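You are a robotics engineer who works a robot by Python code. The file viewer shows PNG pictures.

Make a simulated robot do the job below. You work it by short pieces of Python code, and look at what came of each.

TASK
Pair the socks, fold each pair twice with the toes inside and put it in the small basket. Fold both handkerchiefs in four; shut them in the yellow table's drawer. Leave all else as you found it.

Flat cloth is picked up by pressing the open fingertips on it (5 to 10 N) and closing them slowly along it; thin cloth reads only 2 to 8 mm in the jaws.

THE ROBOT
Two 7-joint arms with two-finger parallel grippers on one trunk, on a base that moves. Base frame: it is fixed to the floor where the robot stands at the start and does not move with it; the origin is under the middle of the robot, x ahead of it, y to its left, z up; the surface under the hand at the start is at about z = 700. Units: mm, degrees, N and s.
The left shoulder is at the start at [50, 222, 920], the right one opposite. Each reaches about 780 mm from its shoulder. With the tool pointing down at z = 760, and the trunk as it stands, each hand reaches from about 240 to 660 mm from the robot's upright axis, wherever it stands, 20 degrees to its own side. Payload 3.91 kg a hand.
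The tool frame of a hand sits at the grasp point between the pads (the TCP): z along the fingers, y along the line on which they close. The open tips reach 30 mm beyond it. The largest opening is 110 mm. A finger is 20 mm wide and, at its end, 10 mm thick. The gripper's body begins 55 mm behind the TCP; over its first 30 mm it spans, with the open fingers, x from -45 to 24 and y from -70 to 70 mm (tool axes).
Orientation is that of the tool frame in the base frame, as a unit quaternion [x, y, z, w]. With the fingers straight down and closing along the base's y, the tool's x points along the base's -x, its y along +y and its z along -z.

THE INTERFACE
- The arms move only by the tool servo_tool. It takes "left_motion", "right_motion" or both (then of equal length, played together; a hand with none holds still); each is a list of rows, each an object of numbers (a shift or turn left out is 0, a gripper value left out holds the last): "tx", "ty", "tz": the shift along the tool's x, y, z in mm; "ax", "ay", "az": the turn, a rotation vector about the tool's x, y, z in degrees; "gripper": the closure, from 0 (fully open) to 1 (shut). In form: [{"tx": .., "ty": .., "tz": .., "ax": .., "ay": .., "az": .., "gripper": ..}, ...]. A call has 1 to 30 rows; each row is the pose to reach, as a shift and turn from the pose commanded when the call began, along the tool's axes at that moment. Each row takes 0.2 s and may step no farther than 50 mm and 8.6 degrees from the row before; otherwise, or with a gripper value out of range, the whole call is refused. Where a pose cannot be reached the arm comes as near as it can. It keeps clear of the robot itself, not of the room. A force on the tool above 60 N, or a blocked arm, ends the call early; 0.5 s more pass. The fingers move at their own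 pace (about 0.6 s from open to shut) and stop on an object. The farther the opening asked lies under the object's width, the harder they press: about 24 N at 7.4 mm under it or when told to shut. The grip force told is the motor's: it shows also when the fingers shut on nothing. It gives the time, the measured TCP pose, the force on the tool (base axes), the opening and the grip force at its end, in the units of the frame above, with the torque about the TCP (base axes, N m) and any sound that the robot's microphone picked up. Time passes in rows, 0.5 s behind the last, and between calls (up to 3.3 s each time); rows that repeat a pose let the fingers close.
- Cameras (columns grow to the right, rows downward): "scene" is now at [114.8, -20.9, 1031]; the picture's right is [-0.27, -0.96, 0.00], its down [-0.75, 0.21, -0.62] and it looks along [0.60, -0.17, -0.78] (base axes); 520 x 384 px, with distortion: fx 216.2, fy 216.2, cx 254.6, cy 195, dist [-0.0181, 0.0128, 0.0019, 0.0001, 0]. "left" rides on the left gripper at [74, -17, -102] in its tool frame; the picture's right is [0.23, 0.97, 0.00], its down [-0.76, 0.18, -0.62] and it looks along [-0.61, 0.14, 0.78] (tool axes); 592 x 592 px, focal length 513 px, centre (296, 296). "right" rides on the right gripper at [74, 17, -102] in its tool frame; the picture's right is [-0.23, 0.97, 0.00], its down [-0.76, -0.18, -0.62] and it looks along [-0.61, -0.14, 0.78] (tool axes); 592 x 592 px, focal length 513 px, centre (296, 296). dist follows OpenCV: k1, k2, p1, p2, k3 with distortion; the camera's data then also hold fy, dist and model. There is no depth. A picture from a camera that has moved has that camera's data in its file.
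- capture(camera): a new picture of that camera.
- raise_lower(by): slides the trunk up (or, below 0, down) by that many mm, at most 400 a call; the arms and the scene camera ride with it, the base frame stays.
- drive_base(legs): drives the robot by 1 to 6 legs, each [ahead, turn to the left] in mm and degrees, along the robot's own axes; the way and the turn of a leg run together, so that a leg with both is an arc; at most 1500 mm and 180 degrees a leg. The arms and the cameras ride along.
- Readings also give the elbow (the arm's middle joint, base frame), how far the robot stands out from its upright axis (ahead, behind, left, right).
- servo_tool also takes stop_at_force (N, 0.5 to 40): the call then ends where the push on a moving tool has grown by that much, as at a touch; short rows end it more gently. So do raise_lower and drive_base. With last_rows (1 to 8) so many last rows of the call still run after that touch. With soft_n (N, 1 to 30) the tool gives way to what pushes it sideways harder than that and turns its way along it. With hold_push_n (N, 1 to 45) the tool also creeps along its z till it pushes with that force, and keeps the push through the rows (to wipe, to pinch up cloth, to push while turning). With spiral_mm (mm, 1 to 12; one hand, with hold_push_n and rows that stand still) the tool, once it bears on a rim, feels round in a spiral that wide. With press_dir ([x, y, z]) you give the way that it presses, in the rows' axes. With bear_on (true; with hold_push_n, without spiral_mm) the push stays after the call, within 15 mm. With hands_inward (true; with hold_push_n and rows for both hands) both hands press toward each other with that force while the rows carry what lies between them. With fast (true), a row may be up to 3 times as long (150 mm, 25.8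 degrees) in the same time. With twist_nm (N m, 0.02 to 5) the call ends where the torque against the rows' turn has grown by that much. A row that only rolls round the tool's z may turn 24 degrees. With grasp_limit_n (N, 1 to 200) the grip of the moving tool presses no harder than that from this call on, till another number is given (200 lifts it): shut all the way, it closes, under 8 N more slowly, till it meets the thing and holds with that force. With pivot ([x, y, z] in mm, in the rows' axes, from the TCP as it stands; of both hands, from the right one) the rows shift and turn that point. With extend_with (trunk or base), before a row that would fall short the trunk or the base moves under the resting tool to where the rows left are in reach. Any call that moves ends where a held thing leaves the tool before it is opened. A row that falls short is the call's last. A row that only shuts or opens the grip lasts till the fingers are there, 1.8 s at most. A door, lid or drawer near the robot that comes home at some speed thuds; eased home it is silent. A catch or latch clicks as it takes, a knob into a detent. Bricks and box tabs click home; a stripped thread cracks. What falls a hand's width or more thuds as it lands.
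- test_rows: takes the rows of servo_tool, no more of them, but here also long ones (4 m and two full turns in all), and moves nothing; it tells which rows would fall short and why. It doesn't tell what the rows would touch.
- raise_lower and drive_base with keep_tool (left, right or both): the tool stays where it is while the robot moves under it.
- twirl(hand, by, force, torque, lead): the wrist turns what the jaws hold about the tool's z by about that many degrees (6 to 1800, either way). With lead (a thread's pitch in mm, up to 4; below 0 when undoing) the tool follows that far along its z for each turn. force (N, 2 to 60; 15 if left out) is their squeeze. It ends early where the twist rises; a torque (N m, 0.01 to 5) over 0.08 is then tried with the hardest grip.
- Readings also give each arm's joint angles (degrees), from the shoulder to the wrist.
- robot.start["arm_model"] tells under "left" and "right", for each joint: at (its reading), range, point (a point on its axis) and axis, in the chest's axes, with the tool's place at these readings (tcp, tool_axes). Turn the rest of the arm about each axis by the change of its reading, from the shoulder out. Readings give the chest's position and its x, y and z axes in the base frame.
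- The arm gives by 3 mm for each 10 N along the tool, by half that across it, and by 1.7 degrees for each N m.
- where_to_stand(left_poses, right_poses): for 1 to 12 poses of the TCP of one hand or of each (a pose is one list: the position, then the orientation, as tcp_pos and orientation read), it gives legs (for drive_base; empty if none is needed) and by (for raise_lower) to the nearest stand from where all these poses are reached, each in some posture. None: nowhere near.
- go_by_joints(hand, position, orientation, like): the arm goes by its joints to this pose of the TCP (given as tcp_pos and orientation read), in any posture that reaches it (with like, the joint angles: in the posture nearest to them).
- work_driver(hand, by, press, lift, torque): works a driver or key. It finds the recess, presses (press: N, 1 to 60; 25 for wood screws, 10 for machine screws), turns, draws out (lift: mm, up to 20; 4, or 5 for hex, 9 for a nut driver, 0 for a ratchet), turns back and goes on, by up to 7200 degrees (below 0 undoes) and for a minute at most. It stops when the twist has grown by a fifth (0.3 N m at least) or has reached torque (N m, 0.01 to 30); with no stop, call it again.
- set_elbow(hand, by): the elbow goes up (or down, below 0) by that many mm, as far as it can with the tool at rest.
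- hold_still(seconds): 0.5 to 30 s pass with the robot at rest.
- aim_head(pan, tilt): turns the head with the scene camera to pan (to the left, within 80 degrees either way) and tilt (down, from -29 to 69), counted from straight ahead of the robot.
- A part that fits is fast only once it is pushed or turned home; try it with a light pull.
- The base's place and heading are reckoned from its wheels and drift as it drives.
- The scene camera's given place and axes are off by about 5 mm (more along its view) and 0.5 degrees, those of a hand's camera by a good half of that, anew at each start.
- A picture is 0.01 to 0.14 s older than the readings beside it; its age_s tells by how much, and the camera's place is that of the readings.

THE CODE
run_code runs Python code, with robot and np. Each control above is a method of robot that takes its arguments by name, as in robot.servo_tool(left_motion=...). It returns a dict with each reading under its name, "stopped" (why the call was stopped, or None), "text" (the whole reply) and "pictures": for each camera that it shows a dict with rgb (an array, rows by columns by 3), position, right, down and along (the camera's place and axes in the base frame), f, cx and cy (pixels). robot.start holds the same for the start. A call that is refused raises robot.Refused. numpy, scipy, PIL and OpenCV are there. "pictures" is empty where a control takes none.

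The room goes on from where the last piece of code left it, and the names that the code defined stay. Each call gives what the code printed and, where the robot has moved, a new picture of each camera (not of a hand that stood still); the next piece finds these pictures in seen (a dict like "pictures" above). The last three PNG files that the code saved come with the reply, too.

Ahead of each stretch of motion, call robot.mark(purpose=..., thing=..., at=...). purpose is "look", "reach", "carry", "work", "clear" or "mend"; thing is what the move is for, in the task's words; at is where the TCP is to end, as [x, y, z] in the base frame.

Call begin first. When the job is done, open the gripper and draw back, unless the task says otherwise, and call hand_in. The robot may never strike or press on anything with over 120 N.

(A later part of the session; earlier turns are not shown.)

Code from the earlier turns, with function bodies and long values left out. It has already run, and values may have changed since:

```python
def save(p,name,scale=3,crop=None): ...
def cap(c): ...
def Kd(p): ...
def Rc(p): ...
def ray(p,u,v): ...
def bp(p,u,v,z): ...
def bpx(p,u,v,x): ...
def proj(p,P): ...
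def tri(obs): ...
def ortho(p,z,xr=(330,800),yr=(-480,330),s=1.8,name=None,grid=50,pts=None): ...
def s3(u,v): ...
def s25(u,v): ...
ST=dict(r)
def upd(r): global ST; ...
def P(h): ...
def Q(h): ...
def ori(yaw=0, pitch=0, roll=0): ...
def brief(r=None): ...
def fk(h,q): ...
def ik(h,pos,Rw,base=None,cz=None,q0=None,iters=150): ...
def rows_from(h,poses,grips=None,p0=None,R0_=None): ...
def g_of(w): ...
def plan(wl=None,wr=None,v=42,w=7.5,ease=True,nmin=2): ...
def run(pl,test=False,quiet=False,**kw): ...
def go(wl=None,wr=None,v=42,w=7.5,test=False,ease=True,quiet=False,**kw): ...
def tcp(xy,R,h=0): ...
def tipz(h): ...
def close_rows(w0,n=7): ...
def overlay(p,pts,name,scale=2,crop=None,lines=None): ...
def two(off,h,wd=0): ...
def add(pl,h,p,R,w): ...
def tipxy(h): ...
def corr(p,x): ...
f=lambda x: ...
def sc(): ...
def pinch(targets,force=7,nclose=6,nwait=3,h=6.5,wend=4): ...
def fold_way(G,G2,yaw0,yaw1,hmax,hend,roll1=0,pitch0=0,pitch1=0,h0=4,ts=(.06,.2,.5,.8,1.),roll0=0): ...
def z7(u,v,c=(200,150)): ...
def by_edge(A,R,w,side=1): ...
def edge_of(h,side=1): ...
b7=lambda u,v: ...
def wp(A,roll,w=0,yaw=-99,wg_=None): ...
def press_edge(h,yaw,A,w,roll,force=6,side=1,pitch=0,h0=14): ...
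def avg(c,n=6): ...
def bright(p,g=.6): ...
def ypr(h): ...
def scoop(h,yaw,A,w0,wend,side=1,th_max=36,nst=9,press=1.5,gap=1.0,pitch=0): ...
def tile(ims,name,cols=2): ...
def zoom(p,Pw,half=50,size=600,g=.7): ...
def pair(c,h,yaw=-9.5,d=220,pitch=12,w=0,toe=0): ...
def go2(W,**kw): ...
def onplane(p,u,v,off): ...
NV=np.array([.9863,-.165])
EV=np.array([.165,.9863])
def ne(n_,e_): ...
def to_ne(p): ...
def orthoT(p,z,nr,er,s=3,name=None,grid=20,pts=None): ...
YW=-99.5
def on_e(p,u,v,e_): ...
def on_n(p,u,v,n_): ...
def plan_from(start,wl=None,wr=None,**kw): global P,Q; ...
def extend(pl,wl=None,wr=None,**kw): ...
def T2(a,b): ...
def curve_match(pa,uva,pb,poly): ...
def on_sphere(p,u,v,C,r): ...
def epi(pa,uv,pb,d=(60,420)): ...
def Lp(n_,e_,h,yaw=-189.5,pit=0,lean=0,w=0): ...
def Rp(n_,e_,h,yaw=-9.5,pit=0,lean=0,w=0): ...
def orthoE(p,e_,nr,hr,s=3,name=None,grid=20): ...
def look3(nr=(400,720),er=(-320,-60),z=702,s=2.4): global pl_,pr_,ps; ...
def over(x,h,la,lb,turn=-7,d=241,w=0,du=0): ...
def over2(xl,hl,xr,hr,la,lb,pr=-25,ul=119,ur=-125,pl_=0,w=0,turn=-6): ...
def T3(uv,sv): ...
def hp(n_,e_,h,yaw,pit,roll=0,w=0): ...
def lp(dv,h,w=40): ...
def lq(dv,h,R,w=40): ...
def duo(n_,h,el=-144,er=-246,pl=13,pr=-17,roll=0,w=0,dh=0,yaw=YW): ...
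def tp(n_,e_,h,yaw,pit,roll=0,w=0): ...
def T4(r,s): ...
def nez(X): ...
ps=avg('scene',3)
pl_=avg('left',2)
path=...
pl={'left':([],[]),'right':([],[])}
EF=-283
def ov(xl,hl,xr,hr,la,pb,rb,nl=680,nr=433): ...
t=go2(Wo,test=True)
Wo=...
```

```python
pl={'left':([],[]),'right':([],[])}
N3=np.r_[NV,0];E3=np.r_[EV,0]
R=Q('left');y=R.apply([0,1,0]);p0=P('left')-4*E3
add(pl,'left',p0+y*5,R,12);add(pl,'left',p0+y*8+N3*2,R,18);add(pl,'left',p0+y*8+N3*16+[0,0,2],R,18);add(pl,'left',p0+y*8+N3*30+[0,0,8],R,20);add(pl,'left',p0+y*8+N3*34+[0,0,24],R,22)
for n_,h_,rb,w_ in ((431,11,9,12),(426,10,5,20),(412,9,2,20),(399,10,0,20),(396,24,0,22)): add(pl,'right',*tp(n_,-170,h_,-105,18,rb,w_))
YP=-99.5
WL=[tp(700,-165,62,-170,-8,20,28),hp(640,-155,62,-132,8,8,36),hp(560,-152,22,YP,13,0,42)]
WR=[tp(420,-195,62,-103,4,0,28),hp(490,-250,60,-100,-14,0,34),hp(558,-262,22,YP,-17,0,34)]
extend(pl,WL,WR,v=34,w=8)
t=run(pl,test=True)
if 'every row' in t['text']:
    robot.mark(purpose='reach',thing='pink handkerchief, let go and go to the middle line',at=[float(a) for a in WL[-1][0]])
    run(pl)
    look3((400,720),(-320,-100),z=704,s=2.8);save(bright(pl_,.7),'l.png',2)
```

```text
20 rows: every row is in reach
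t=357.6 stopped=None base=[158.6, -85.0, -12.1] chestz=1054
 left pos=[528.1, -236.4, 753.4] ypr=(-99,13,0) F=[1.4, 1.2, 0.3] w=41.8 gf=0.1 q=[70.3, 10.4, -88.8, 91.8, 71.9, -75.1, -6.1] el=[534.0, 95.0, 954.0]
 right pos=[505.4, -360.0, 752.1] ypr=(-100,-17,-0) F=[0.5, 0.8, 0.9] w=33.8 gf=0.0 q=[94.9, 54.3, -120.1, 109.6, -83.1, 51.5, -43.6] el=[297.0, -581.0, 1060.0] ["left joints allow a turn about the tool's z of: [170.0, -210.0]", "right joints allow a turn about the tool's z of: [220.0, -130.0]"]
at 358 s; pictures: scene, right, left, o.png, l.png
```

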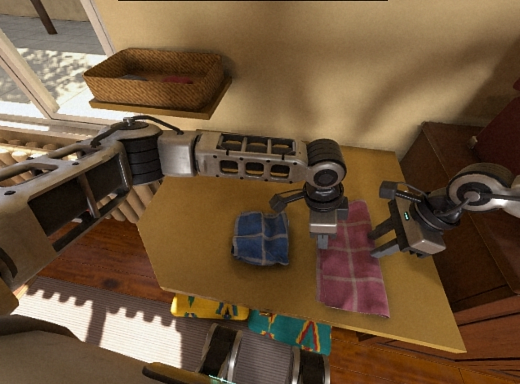

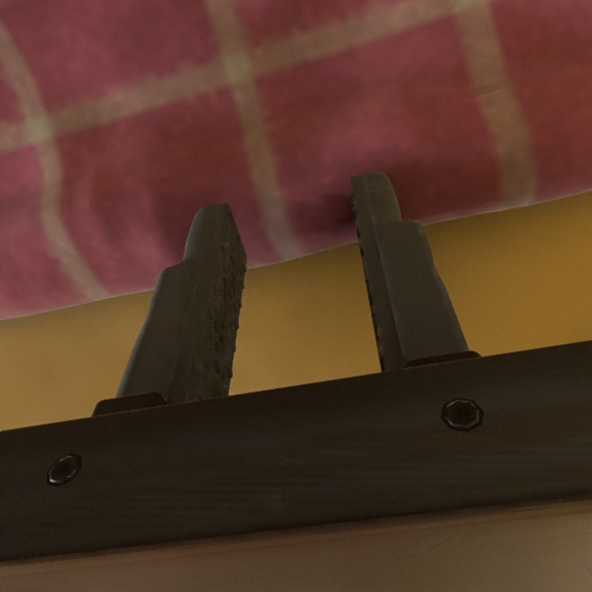

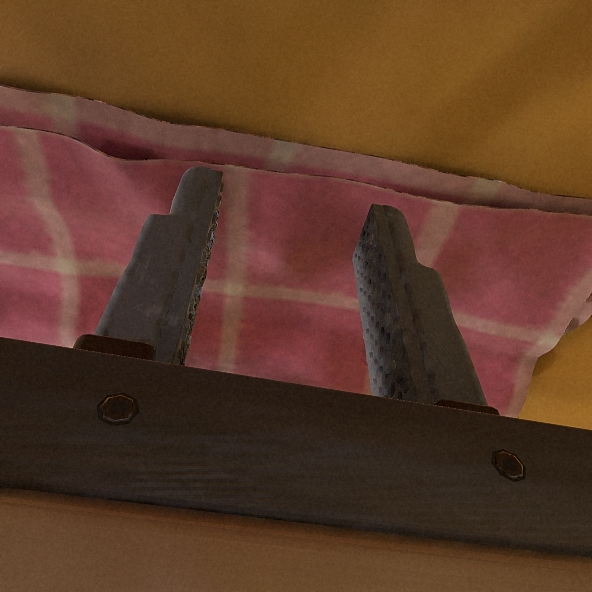

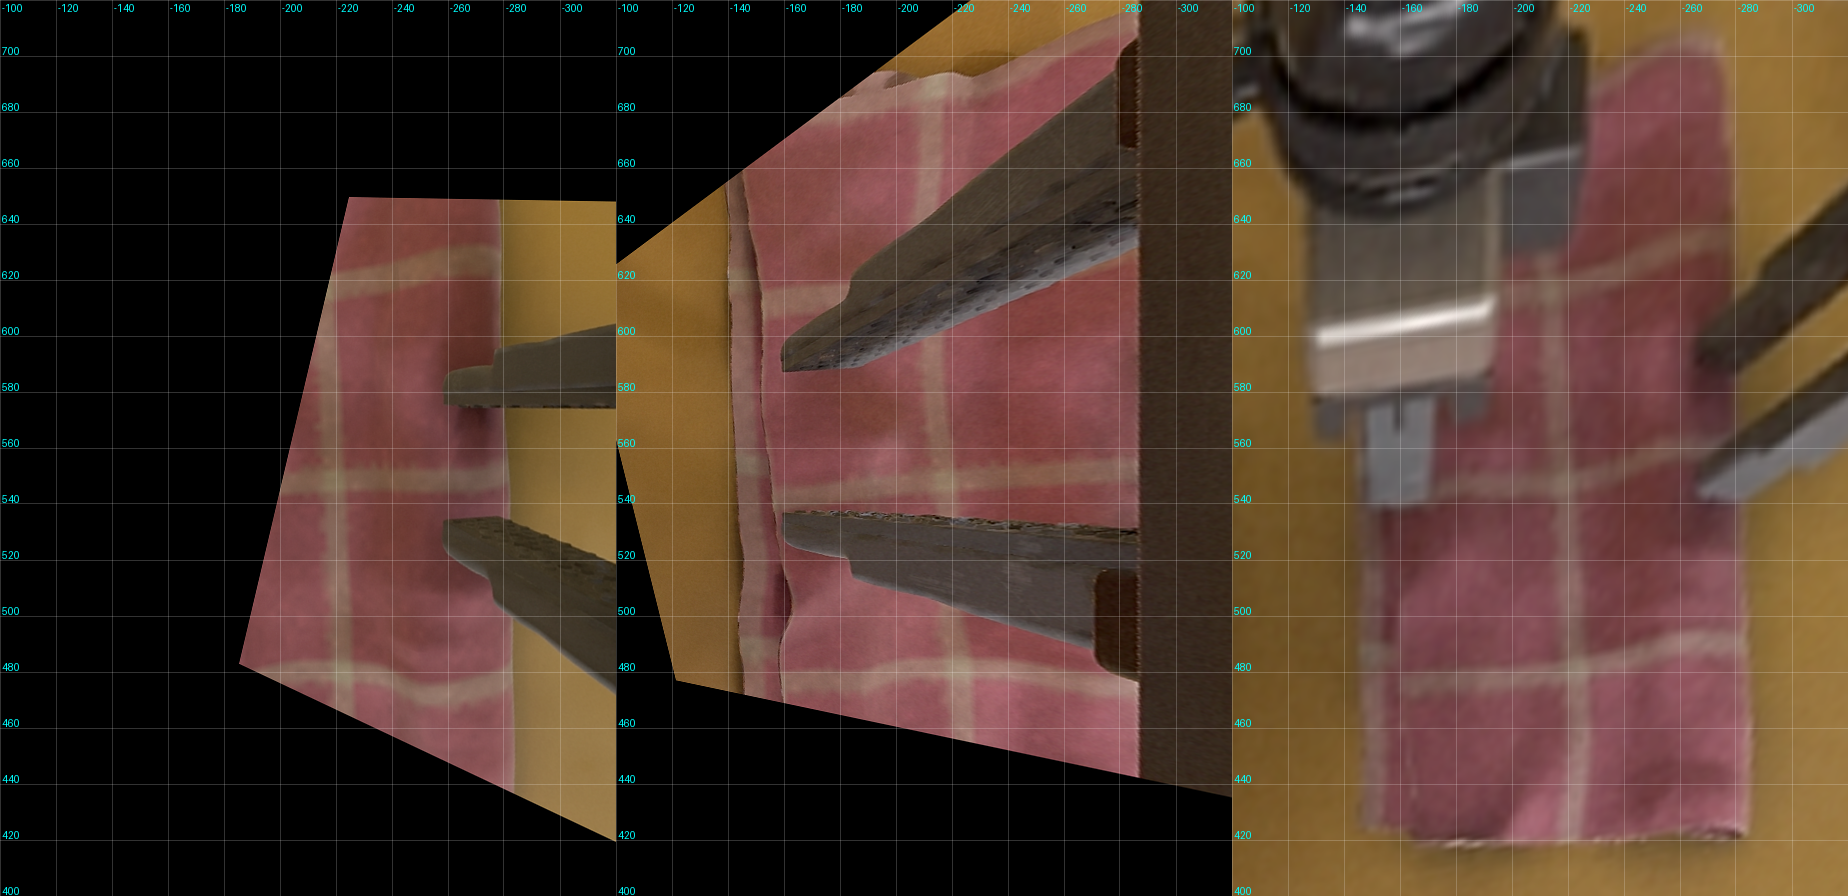

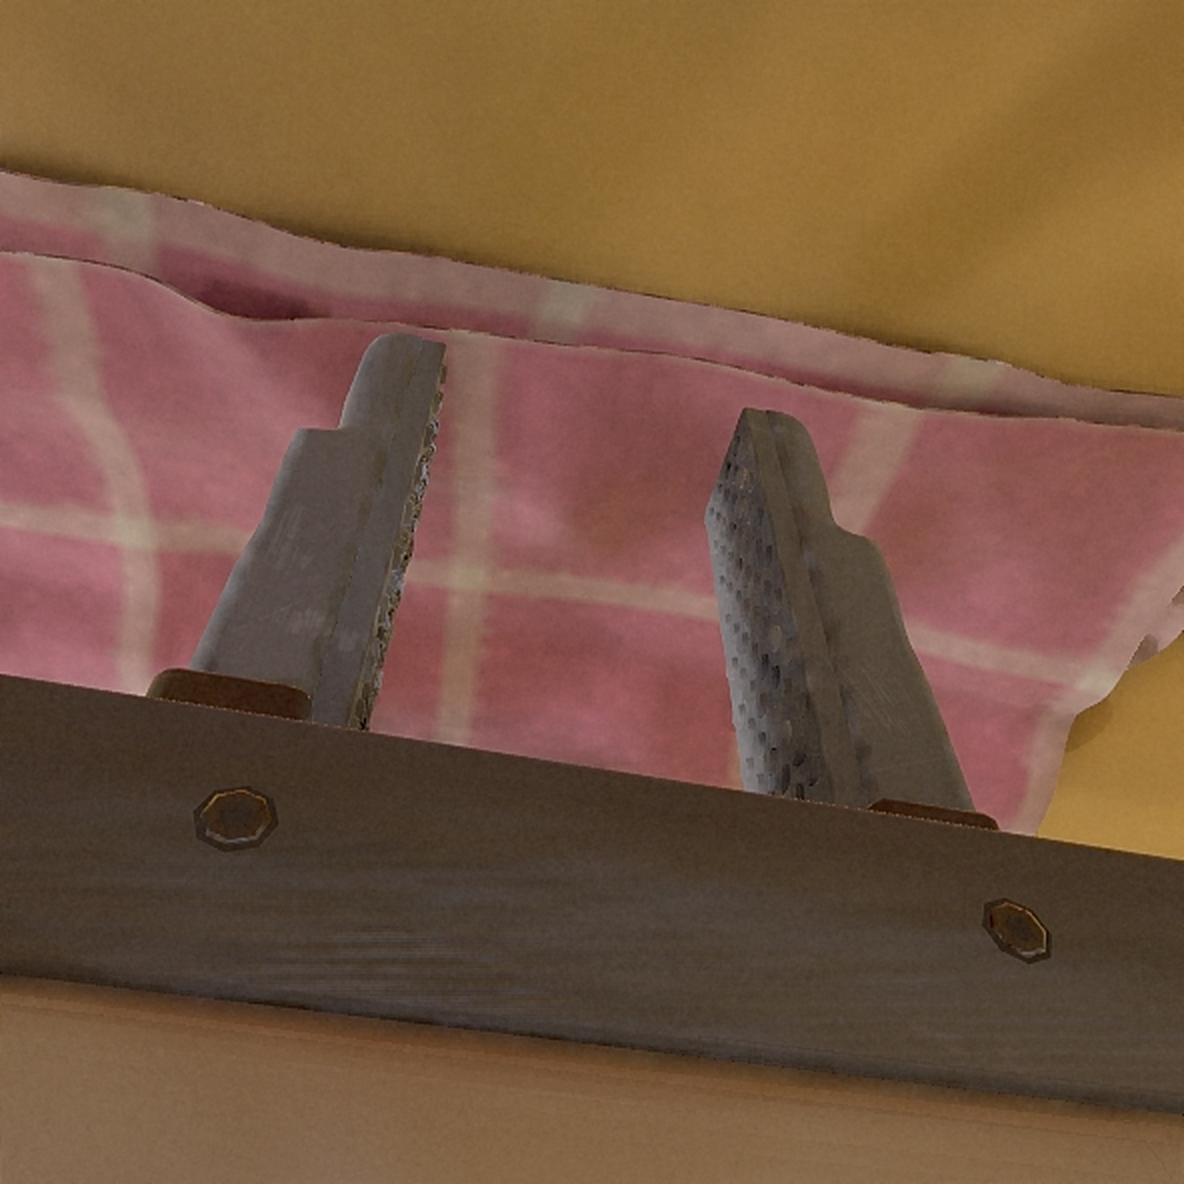

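```python
Ra=ori(-98.5,13,0);Rb=ori(-98.5,-16,0)
robot.mark(purpose='reach',thing='pink handkerchief, pinch at the middle line',at=[float(a) for a in tcp(ne(554,-152),Ra,2)])
pinch({'left':(ne(554,-152),Ra,42,0),'right':(ne(556,-263),Rb,34,0)},force=9,h=2.5,nclose=8)
if min(ST['left_finger_force'],ST['right_finger_force'])<12: brief(upd(robot.servo_tool(left_motion=[{'tz':-1.,'gripper':1.0}],right_motion=[{'tz':-1.,'gripper':1.0}])))
pl_=avg('left',4);save(bright(pl_,.6),'l.png',2)
```

```text
t=365.9 stopped=None base=[158.6, -85.0, -12.1] chestz=1054
 left pos=[521.5, -236.9, 732.8] ypr=(-99,13,0) F=[-0.9, 0.1, 10.1] w=4.5 gf=4.8 q=[67.8, 10.1, -90.0, 91.3, 69.0, -73.4, -4.7] el=[529.0, 94.0, 941.0]
 right pos=[505.3, -357.3, 733.2] ypr=(-98,-16,0) F=[0.6, 0.2, 7.9] w=3.5 gf=4.2 q=[92.3, 52.3, -120.5, 108.3, -86.4, 50.0, -42.6] el=[306.0, -576.0, 1051.0] ["left joints allow a turn about the tool's z of: [170.0, -210.0]", "right joints allow a turn about the tool's z of: [220.0, -130.0]"]
{'left': 701.3, 'right': 701.6}
t=366.2 stopped=None base=[158.6, -85.0, -12.1] chestz=1054
 left pos=[521.5, -236.8, 732.8] ypr=(-98,13,0) F=[-0.5, -0.9, 7.6] w=4.5 gf=5.2 q=[67.8, 10.1, -90.0, 91.3, 69.0, -73.4, -4.7] el=[529.0, 94.0, 941.0]
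 right pos=[505.3, -357.3, 733.2] ypr=(-98,-16,0) F=[0.1, 0.1, 9.3] w=3.5 gf=4.0 q=[92.3, 52.3, -120.5, 108.3, -86.4, 50.0, -42.7] el=[306.0, -576.0, 1051.0] ["left joints allow a turn about the tool's z of: [170.0, -210.0]", "right joints allow a turn about the tool's z of: [220.0, -130.0]"]
at 366 s; pictures: scene, right, left, l.png
```

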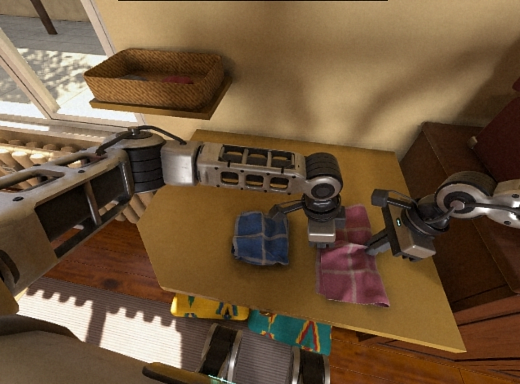

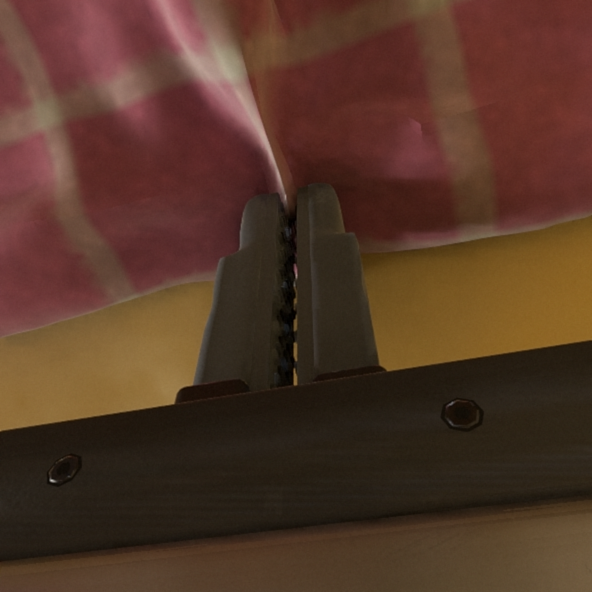

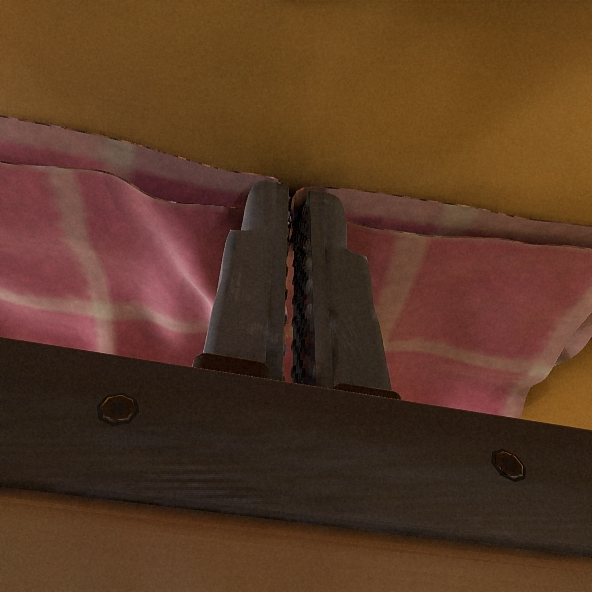

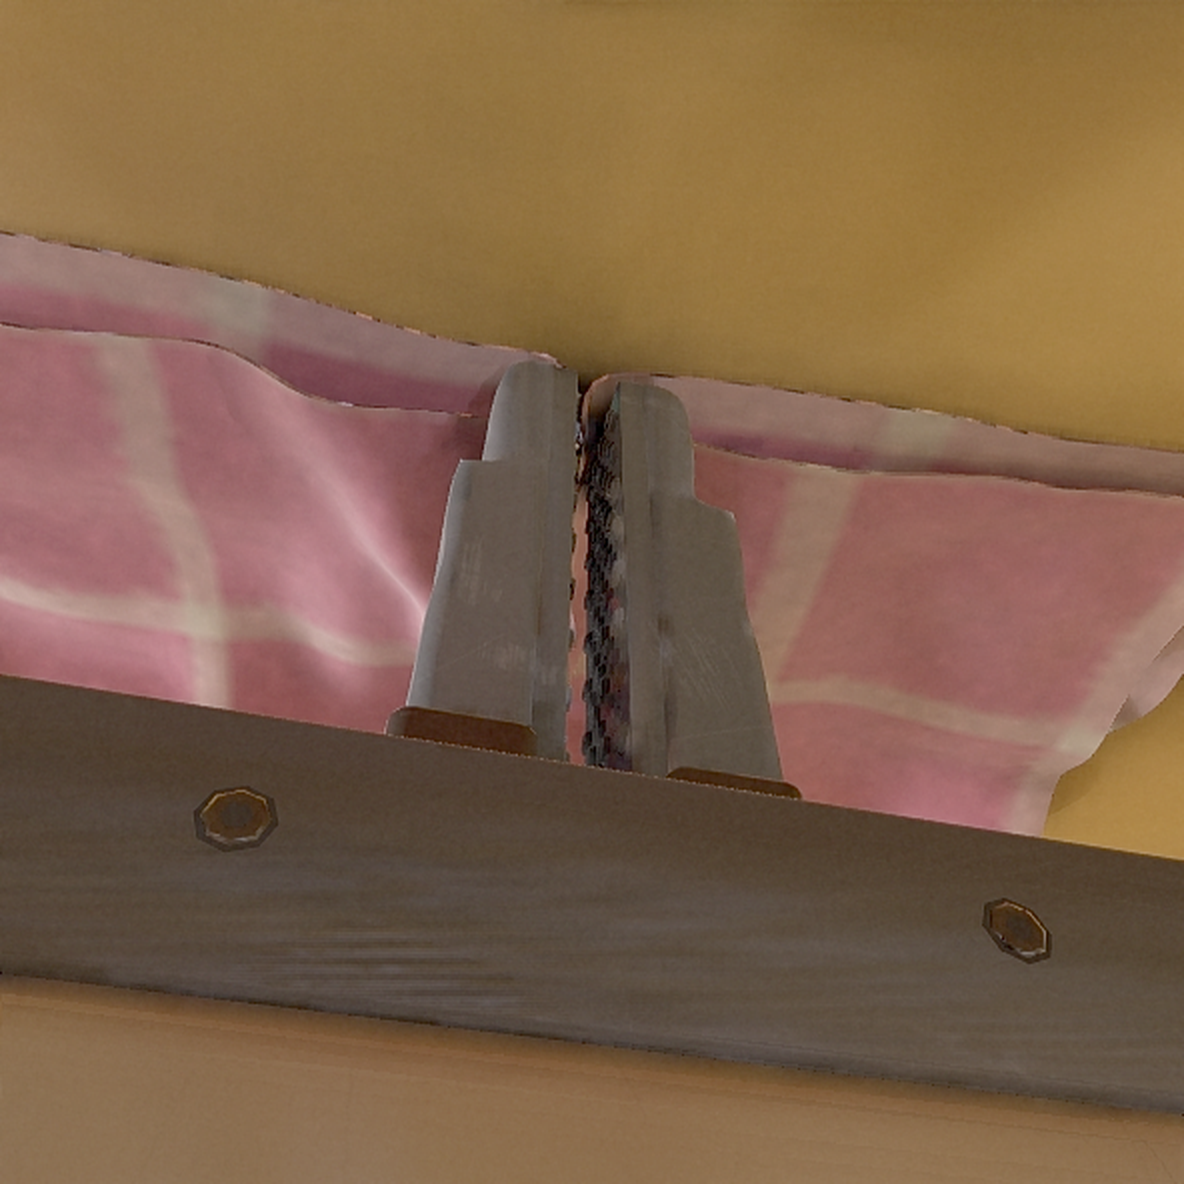

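```python
r=upd(robot.servo_tool(left_motion=[{'tz':-1.,'gripper':1.0},{'tz':-2.,'gripper':1.0}],right_motion=[{'tz':-1.,'gripper':1.0},{'tz':-2.,'gripper':1.0}]));brief(r)
def duo(n_,h,el=-152,er=-263,pl=13,pr=-17,roll=0,w=0,dh=3,yaw=YW):
    a=ori(yaw,pl,roll);b=ori(yaw,pr,roll)
    return (tcp(ne(n_,el),a,h),a,w),(tcp(ne(n_,er),b,h+dh),b,w)
if max(ST['left_gripper_width'],ST['right_gripper_width'])<4 and min(ST['left_finger_force'],ST['right_finger_force'])>12:
    Wl=[duo(556,30),duo(562,62)]
    robot.mark(purpose='work',thing='pink handkerchief, second fold: lift at the middle',at=[float(a) for a in duo(630,136)[0][0]])
    go2(Wl,v=24)
    save(bright(avg('left',2),.7),'l.png',2)
```

```text
t=366.8 stopped=None base=[158.6, -85.0, -12.1] chestz=1053
 left pos=[521.6, -236.4, 732.8] ypr=(-99,13,0) F=[-0.6, -1.1, 3.3] w=4.3 gf=4.2 q=[67.8, 10.2, -90.0, 91.5, 69.0, -73.5, -4.6] el=[529.0, 94.0, 941.0]
 right pos=[505.3, -357.7, 733.3] ypr=(-98,-16,0) F=[1.5, 1.1, 4.5] w=3.5 gf=3.7 q=[92.4, 52.5, -120.5, 108.4, -86.3, 50.1, -42.7] el=[305.0, -576.0, 1051.0] ["left joints allow a turn about the tool's z of: [170.0, -210.0]", "right joints allow a turn about the tool's z of: [220.0, -130.0]"]
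at 367 s; pictures: scene
```

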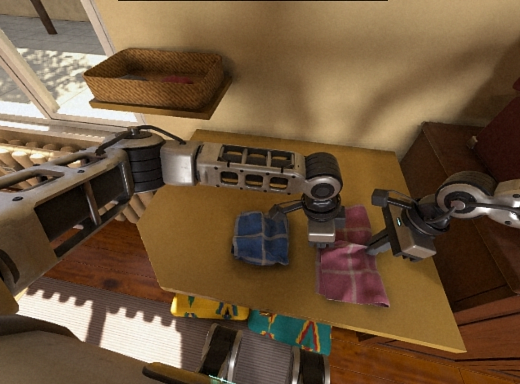

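```python
print(r['text'][-700:])
rows=[{'gripper':g_of(8)},{'gripper':1.0},{'gripper':1.0}]
r=upd(robot.servo_tool(left_motion=rows,right_motion=rows));brief(r)
save(bright(avg('left',2),.6),'l.png',3,(150,100,450,400))
```

```text
05.3, -357.7, 733.3]
right_orientation: [0.75, 0.646, 0.106, -0.089]
right_force: [1.5, 1.1, 4.5]
right_moment: [0.47, 0.27, 0.24]
right_gripper_width: 3.5
right_finger_force: 3.7
right_joint angles: [92.4, 52.5, -120.5, 108.4, -86.3, 50.1, -42.7]
right_elbow: [305.0, -576.0, 1051.0]
left joints allow a turn about the tool's z of: [170.0, -210.0]
right joints allow a turn about the tool's z of: [220.0, -130.0]
trunk travel left (down, up): [-295.0, 188.0]
robot x, y, heading: [158.6, -85.0, -12.1]
stands out: [450.0, 290.0, 310.0, 520.0]
chest position: [158.4, -87.2, 1053.4]
chest axes: [[0.9779, -0.209, 0.0005], [0.209, 0.9779, -0.0002], [-0.0005, 0.0003, 1.0]]
head pan, tilt: [14.1, 50.1]
t=368.6 stopped=None base=[158.6, -85.0, -12.1] chestz=1054
 left pos=[521.3, -236.4, 732.9] ypr=(-98,13,0) F=[0.2, 0.2, 0.4] w=3.4 gf=16.9 q=[67.7, 10.3, -90.0, 91.7, 68.9, -73.4, -4.5] el=[529.0, 95.0, 941.0]
 right pos=[505.4, -357.5, 733.9] ypr=(-98,-16,0) F=[1.5, -0.1, 0.8] w=1.9 gf=13.5 q=[92.4, 52.6, -120.4, 108.5, -86.4, 50.1, -42.6] el=[305.0, -577.0, 1052.0] ["left joints allow a turn about the tool's z of: [170.0, -210.0]", "right joints allow a turn about the tool's z of: [220.0, -130.0]"]
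at 369 s; pictures: scene, l.png
```

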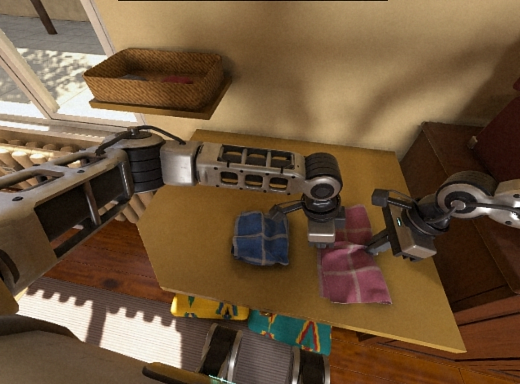

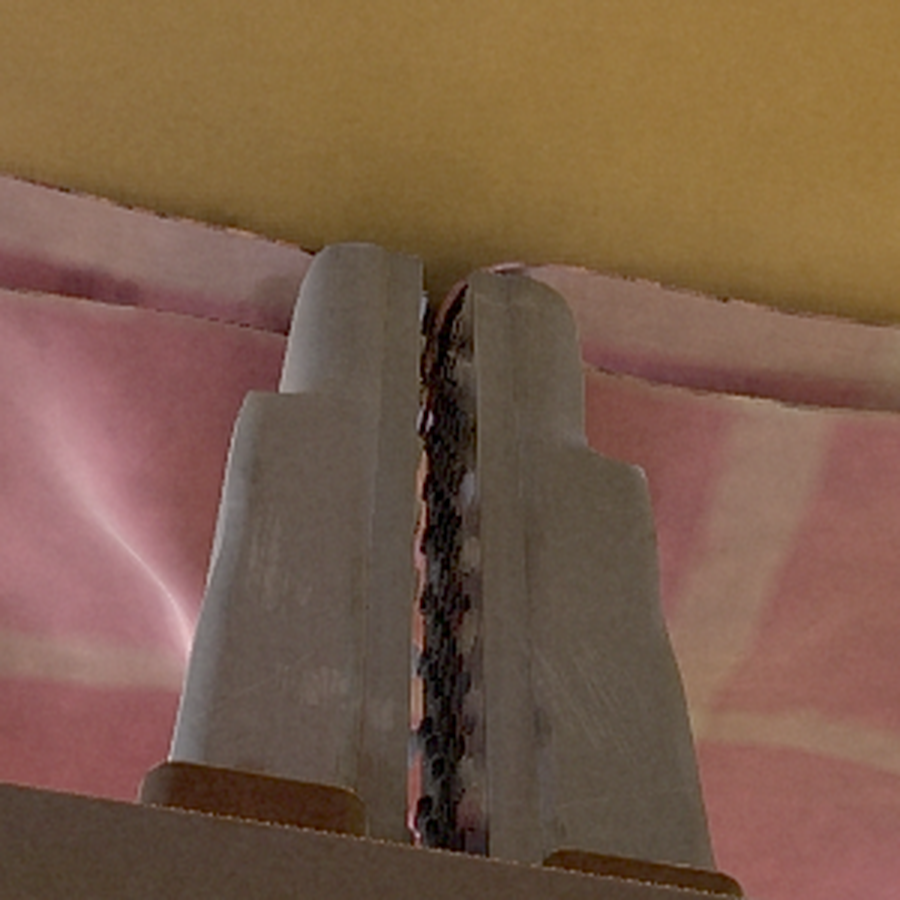

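```python
Wl=[duo(556,25),duo(560,55)]
robot.mark(purpose='work',thing='pink handkerchief, second fold: lift at the middle',at=[float(a) for a in duo(630,136)[0][0]])
go2(Wl,v=22)
save(bright(avg('left',2),.7),'l.png',2)
```

```text
t=369.9 stopped=None base=[158.6, -85.0, -12.1] chestz=1054
 left pos=[529.7, -234.9, 785.4] ypr=(-99,13,-0) F=[-1.0, -2.7, -0.9] w=3.4 gf=17.3 q=[72.6, 10.7, -85.6, 93.5, 74.7, -79.2, -5.8] el=[538.0, 95.0, 966.0]
 right pos=[506.2, -360.7, 787.3] ypr=(-100,-17,-0) F=[1.1, 3.6, -1.2] w=1.9 gf=13.2 q=[97.9, 56.3, -116.6, 111.8, -80.7, 57.0, -43.2] el=[287.0, -585.0, 1069.0] ["left joints allow a turn about the tool's z of: [160.0, -200.0]", "right joints allow a turn about the tool's z of: [220.0, -130.0]"]
at 370 s; pictures: scene, right, left, l.png
```

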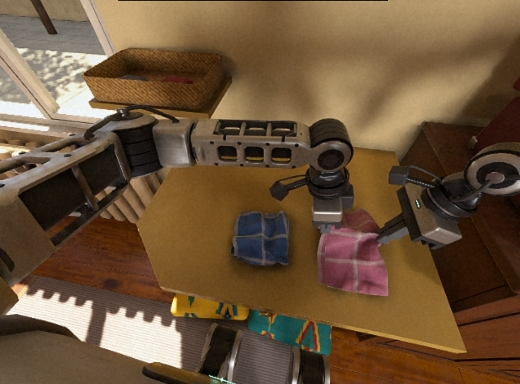

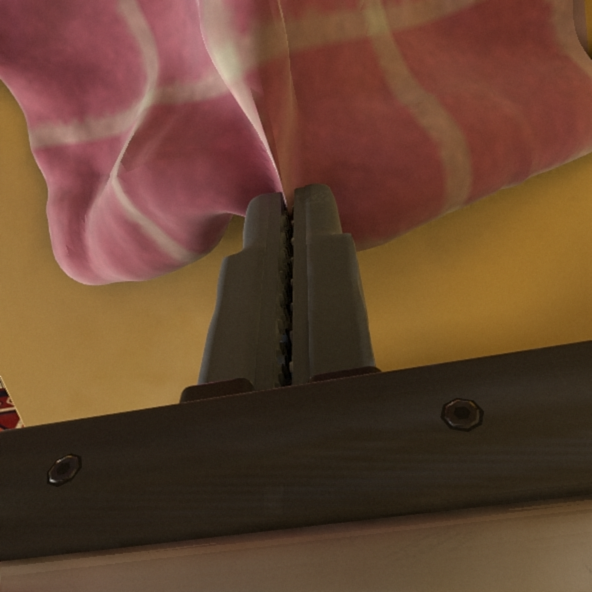

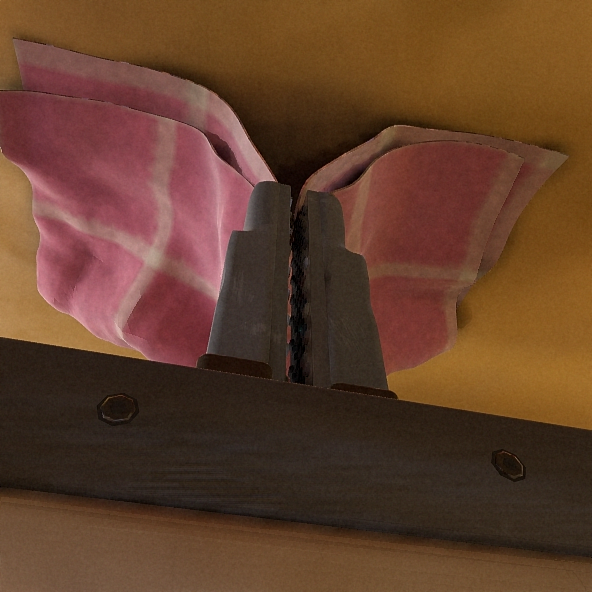

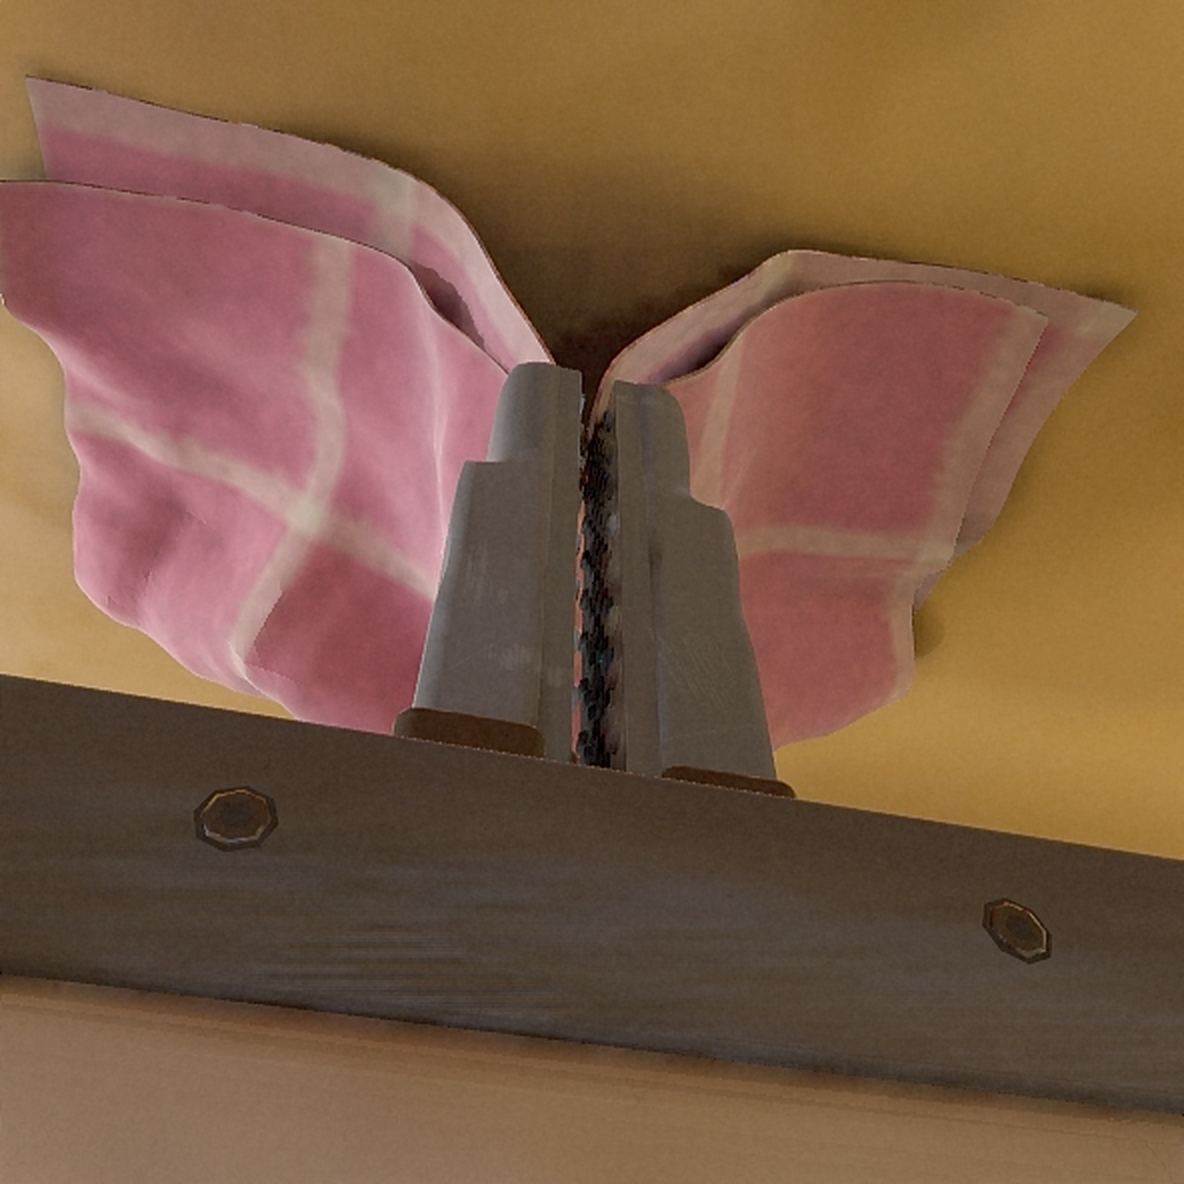

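```python
import inspect
brief()
```

```text
t=369.9 stopped=None base=[158.6, -85.0, -12.1] chestz=1054
 left pos=[529.7, -234.9, 785.4] ypr=(-99,13,-0) F=[-1.0, -2.7, -0.9] w=3.4 gf=17.3 q=[72.6, 10.7, -85.6, 93.5, 74.7, -79.2, -5.8] el=[538.0, 95.0, 966.0]
 right pos=[506.2, -360.7, 787.3] ypr=(-100,-17,-0) F=[1.1, 3.6, -1.2] w=1.9 gf=13.2 q=[97.9, 56.3, -116.6, 111.8, -80.7, 57.0, -43.2] el=[287.0, -585.0, 1069.0] ["left joints allow a turn about the tool's z of: [160.0, -200.0]", "right joints allow a turn about the tool's z of: [220.0, -130.0]"]
at 370 s; pictures: none, as the robot has not moved
```

```python
W=[duo(572,88),duo(630,138,roll=8),duo(672,134,roll=16),duo(690,120,roll=22),duo(672,104,roll=24),duo(632,86,roll=24),duo(585,66,roll=22)]
for k in range(1,len(W)+1):
    print(k,[ik(h,W[k-1][i][0],W[k-1][i][1])[1:] for i,h in enumerate(('left','right'))])
go2(W,v=24,test=True)
look3((400,720),(-330,-60))
save(ps,'s.png',2)
```

```text
1 [(0.0, 0.0, array([543.,  92., 984.])), (0.0, 0.0, array([ 286., -582., 1082.]))]
2 [(0.0, 0.0, array([ 548.,   85., 1017.])), (0.0, 0.0, array([ 297., -574., 1099.]))]
3 [(0.0, 0.0, array([ 548.,   81., 1019.])), (0.0, 0.0, array([ 307., -569., 1096.]))]
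4 [(0.0, 0.0, array([ 547.,   81., 1012.])), (0.0, 0.0, array([ 309., -569., 1089.]))]
5 [(0.0, 0.0, array([ 546.,   87., 1003.])), (0.0, 0.0, array([ 297., -576., 1083.]))]
6 [(0.0, 0.0, array([545.,  92., 993.])), (0.0, 0.0, array([ 276., -587., 1076.]))]
7 [(0.1, 0.0, array([542.,  94., 981.])), (0.0, 0.0, array([ 255., -595., 1069.]))]
14 rows: every row is in reach
at 370 s; pictures: scene, o.png, s.png
```

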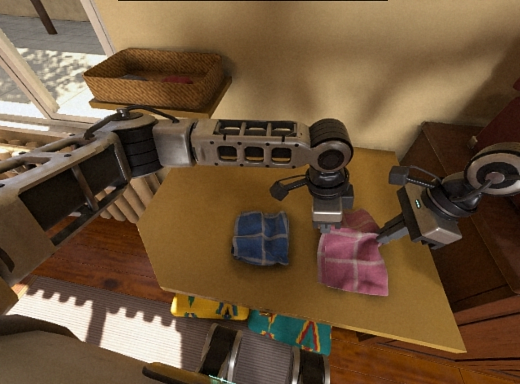

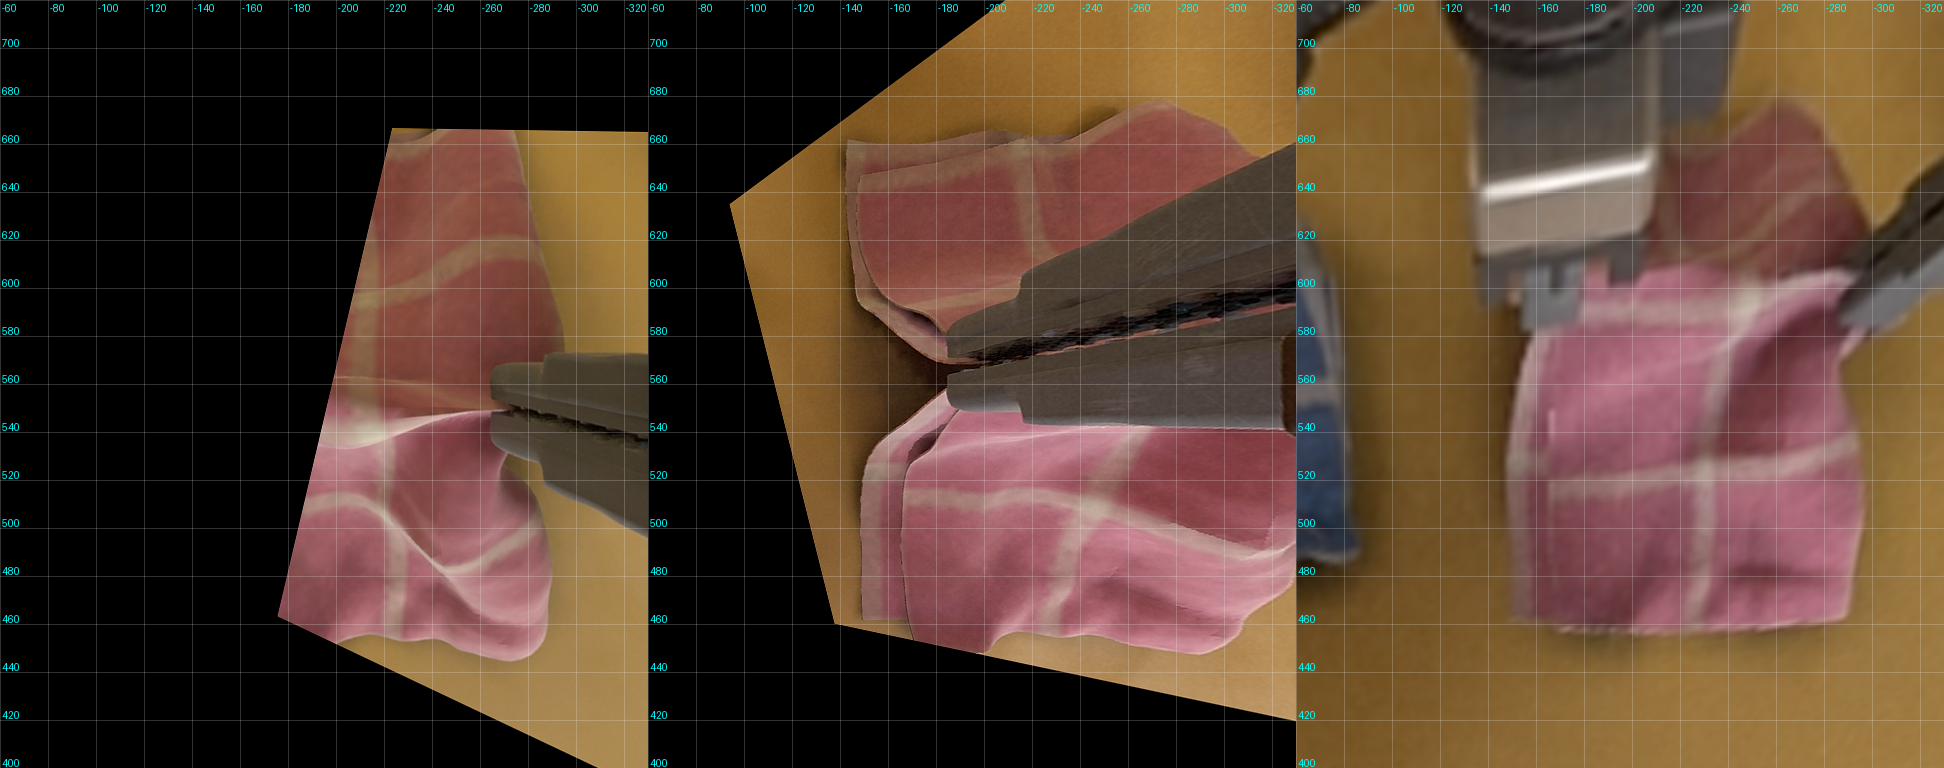

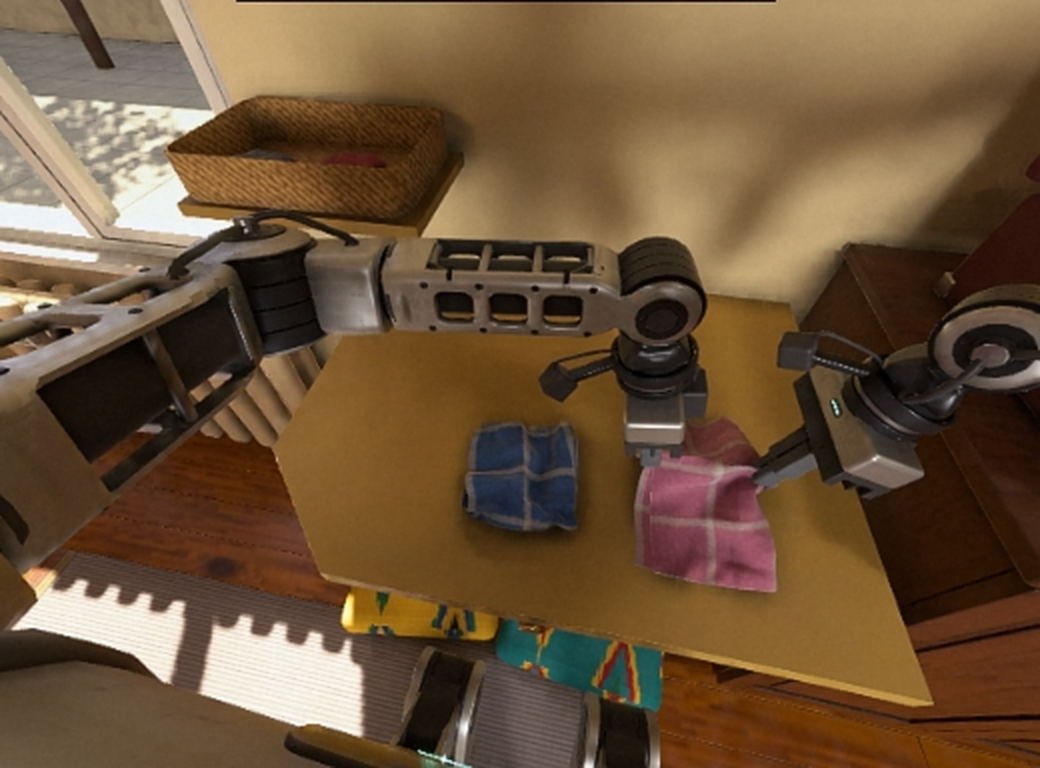

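```python
robot.mark(purpose='work',thing='pink handkerchief',at=[float(x) for x in W[-1][1][0]])
go2(W,v=24)
look3((440,760),(-330,-60))
save(ps,'s.png',2)
```

```text
t=373.2 stopped=None base=[158.6, -85.0, -12.1] chestz=1053
 left pos=[541.0, -238.5, 794.6] ypr=(-100,13,22) F=[1.8, -0.7, -0.7] w=3.2 gf=17.0 q=[75.8, 10.4, -92.9, 104.7, 51.0, -79.6, 12.4] el=[542.0, 93.0, 979.0]
 right pos=[520.7, -362.5, 798.2] ypr=(-100,-17,22) F=[1.7, 2.2, 2.4] w=1.9 gf=13.8 q=[99.8, 62.5, -120.3, 125.3, -115.5, 45.8, -16.9] el=[257.0, -597.0, 1069.0] ["left joints allow a turn about the tool's z of: [210.0, -210.0]", "right joints allow a turn about the tool's z of: [190.0, -160.0]"]
at 373 s; pictures: scene, right, left, o.png, s.png
```

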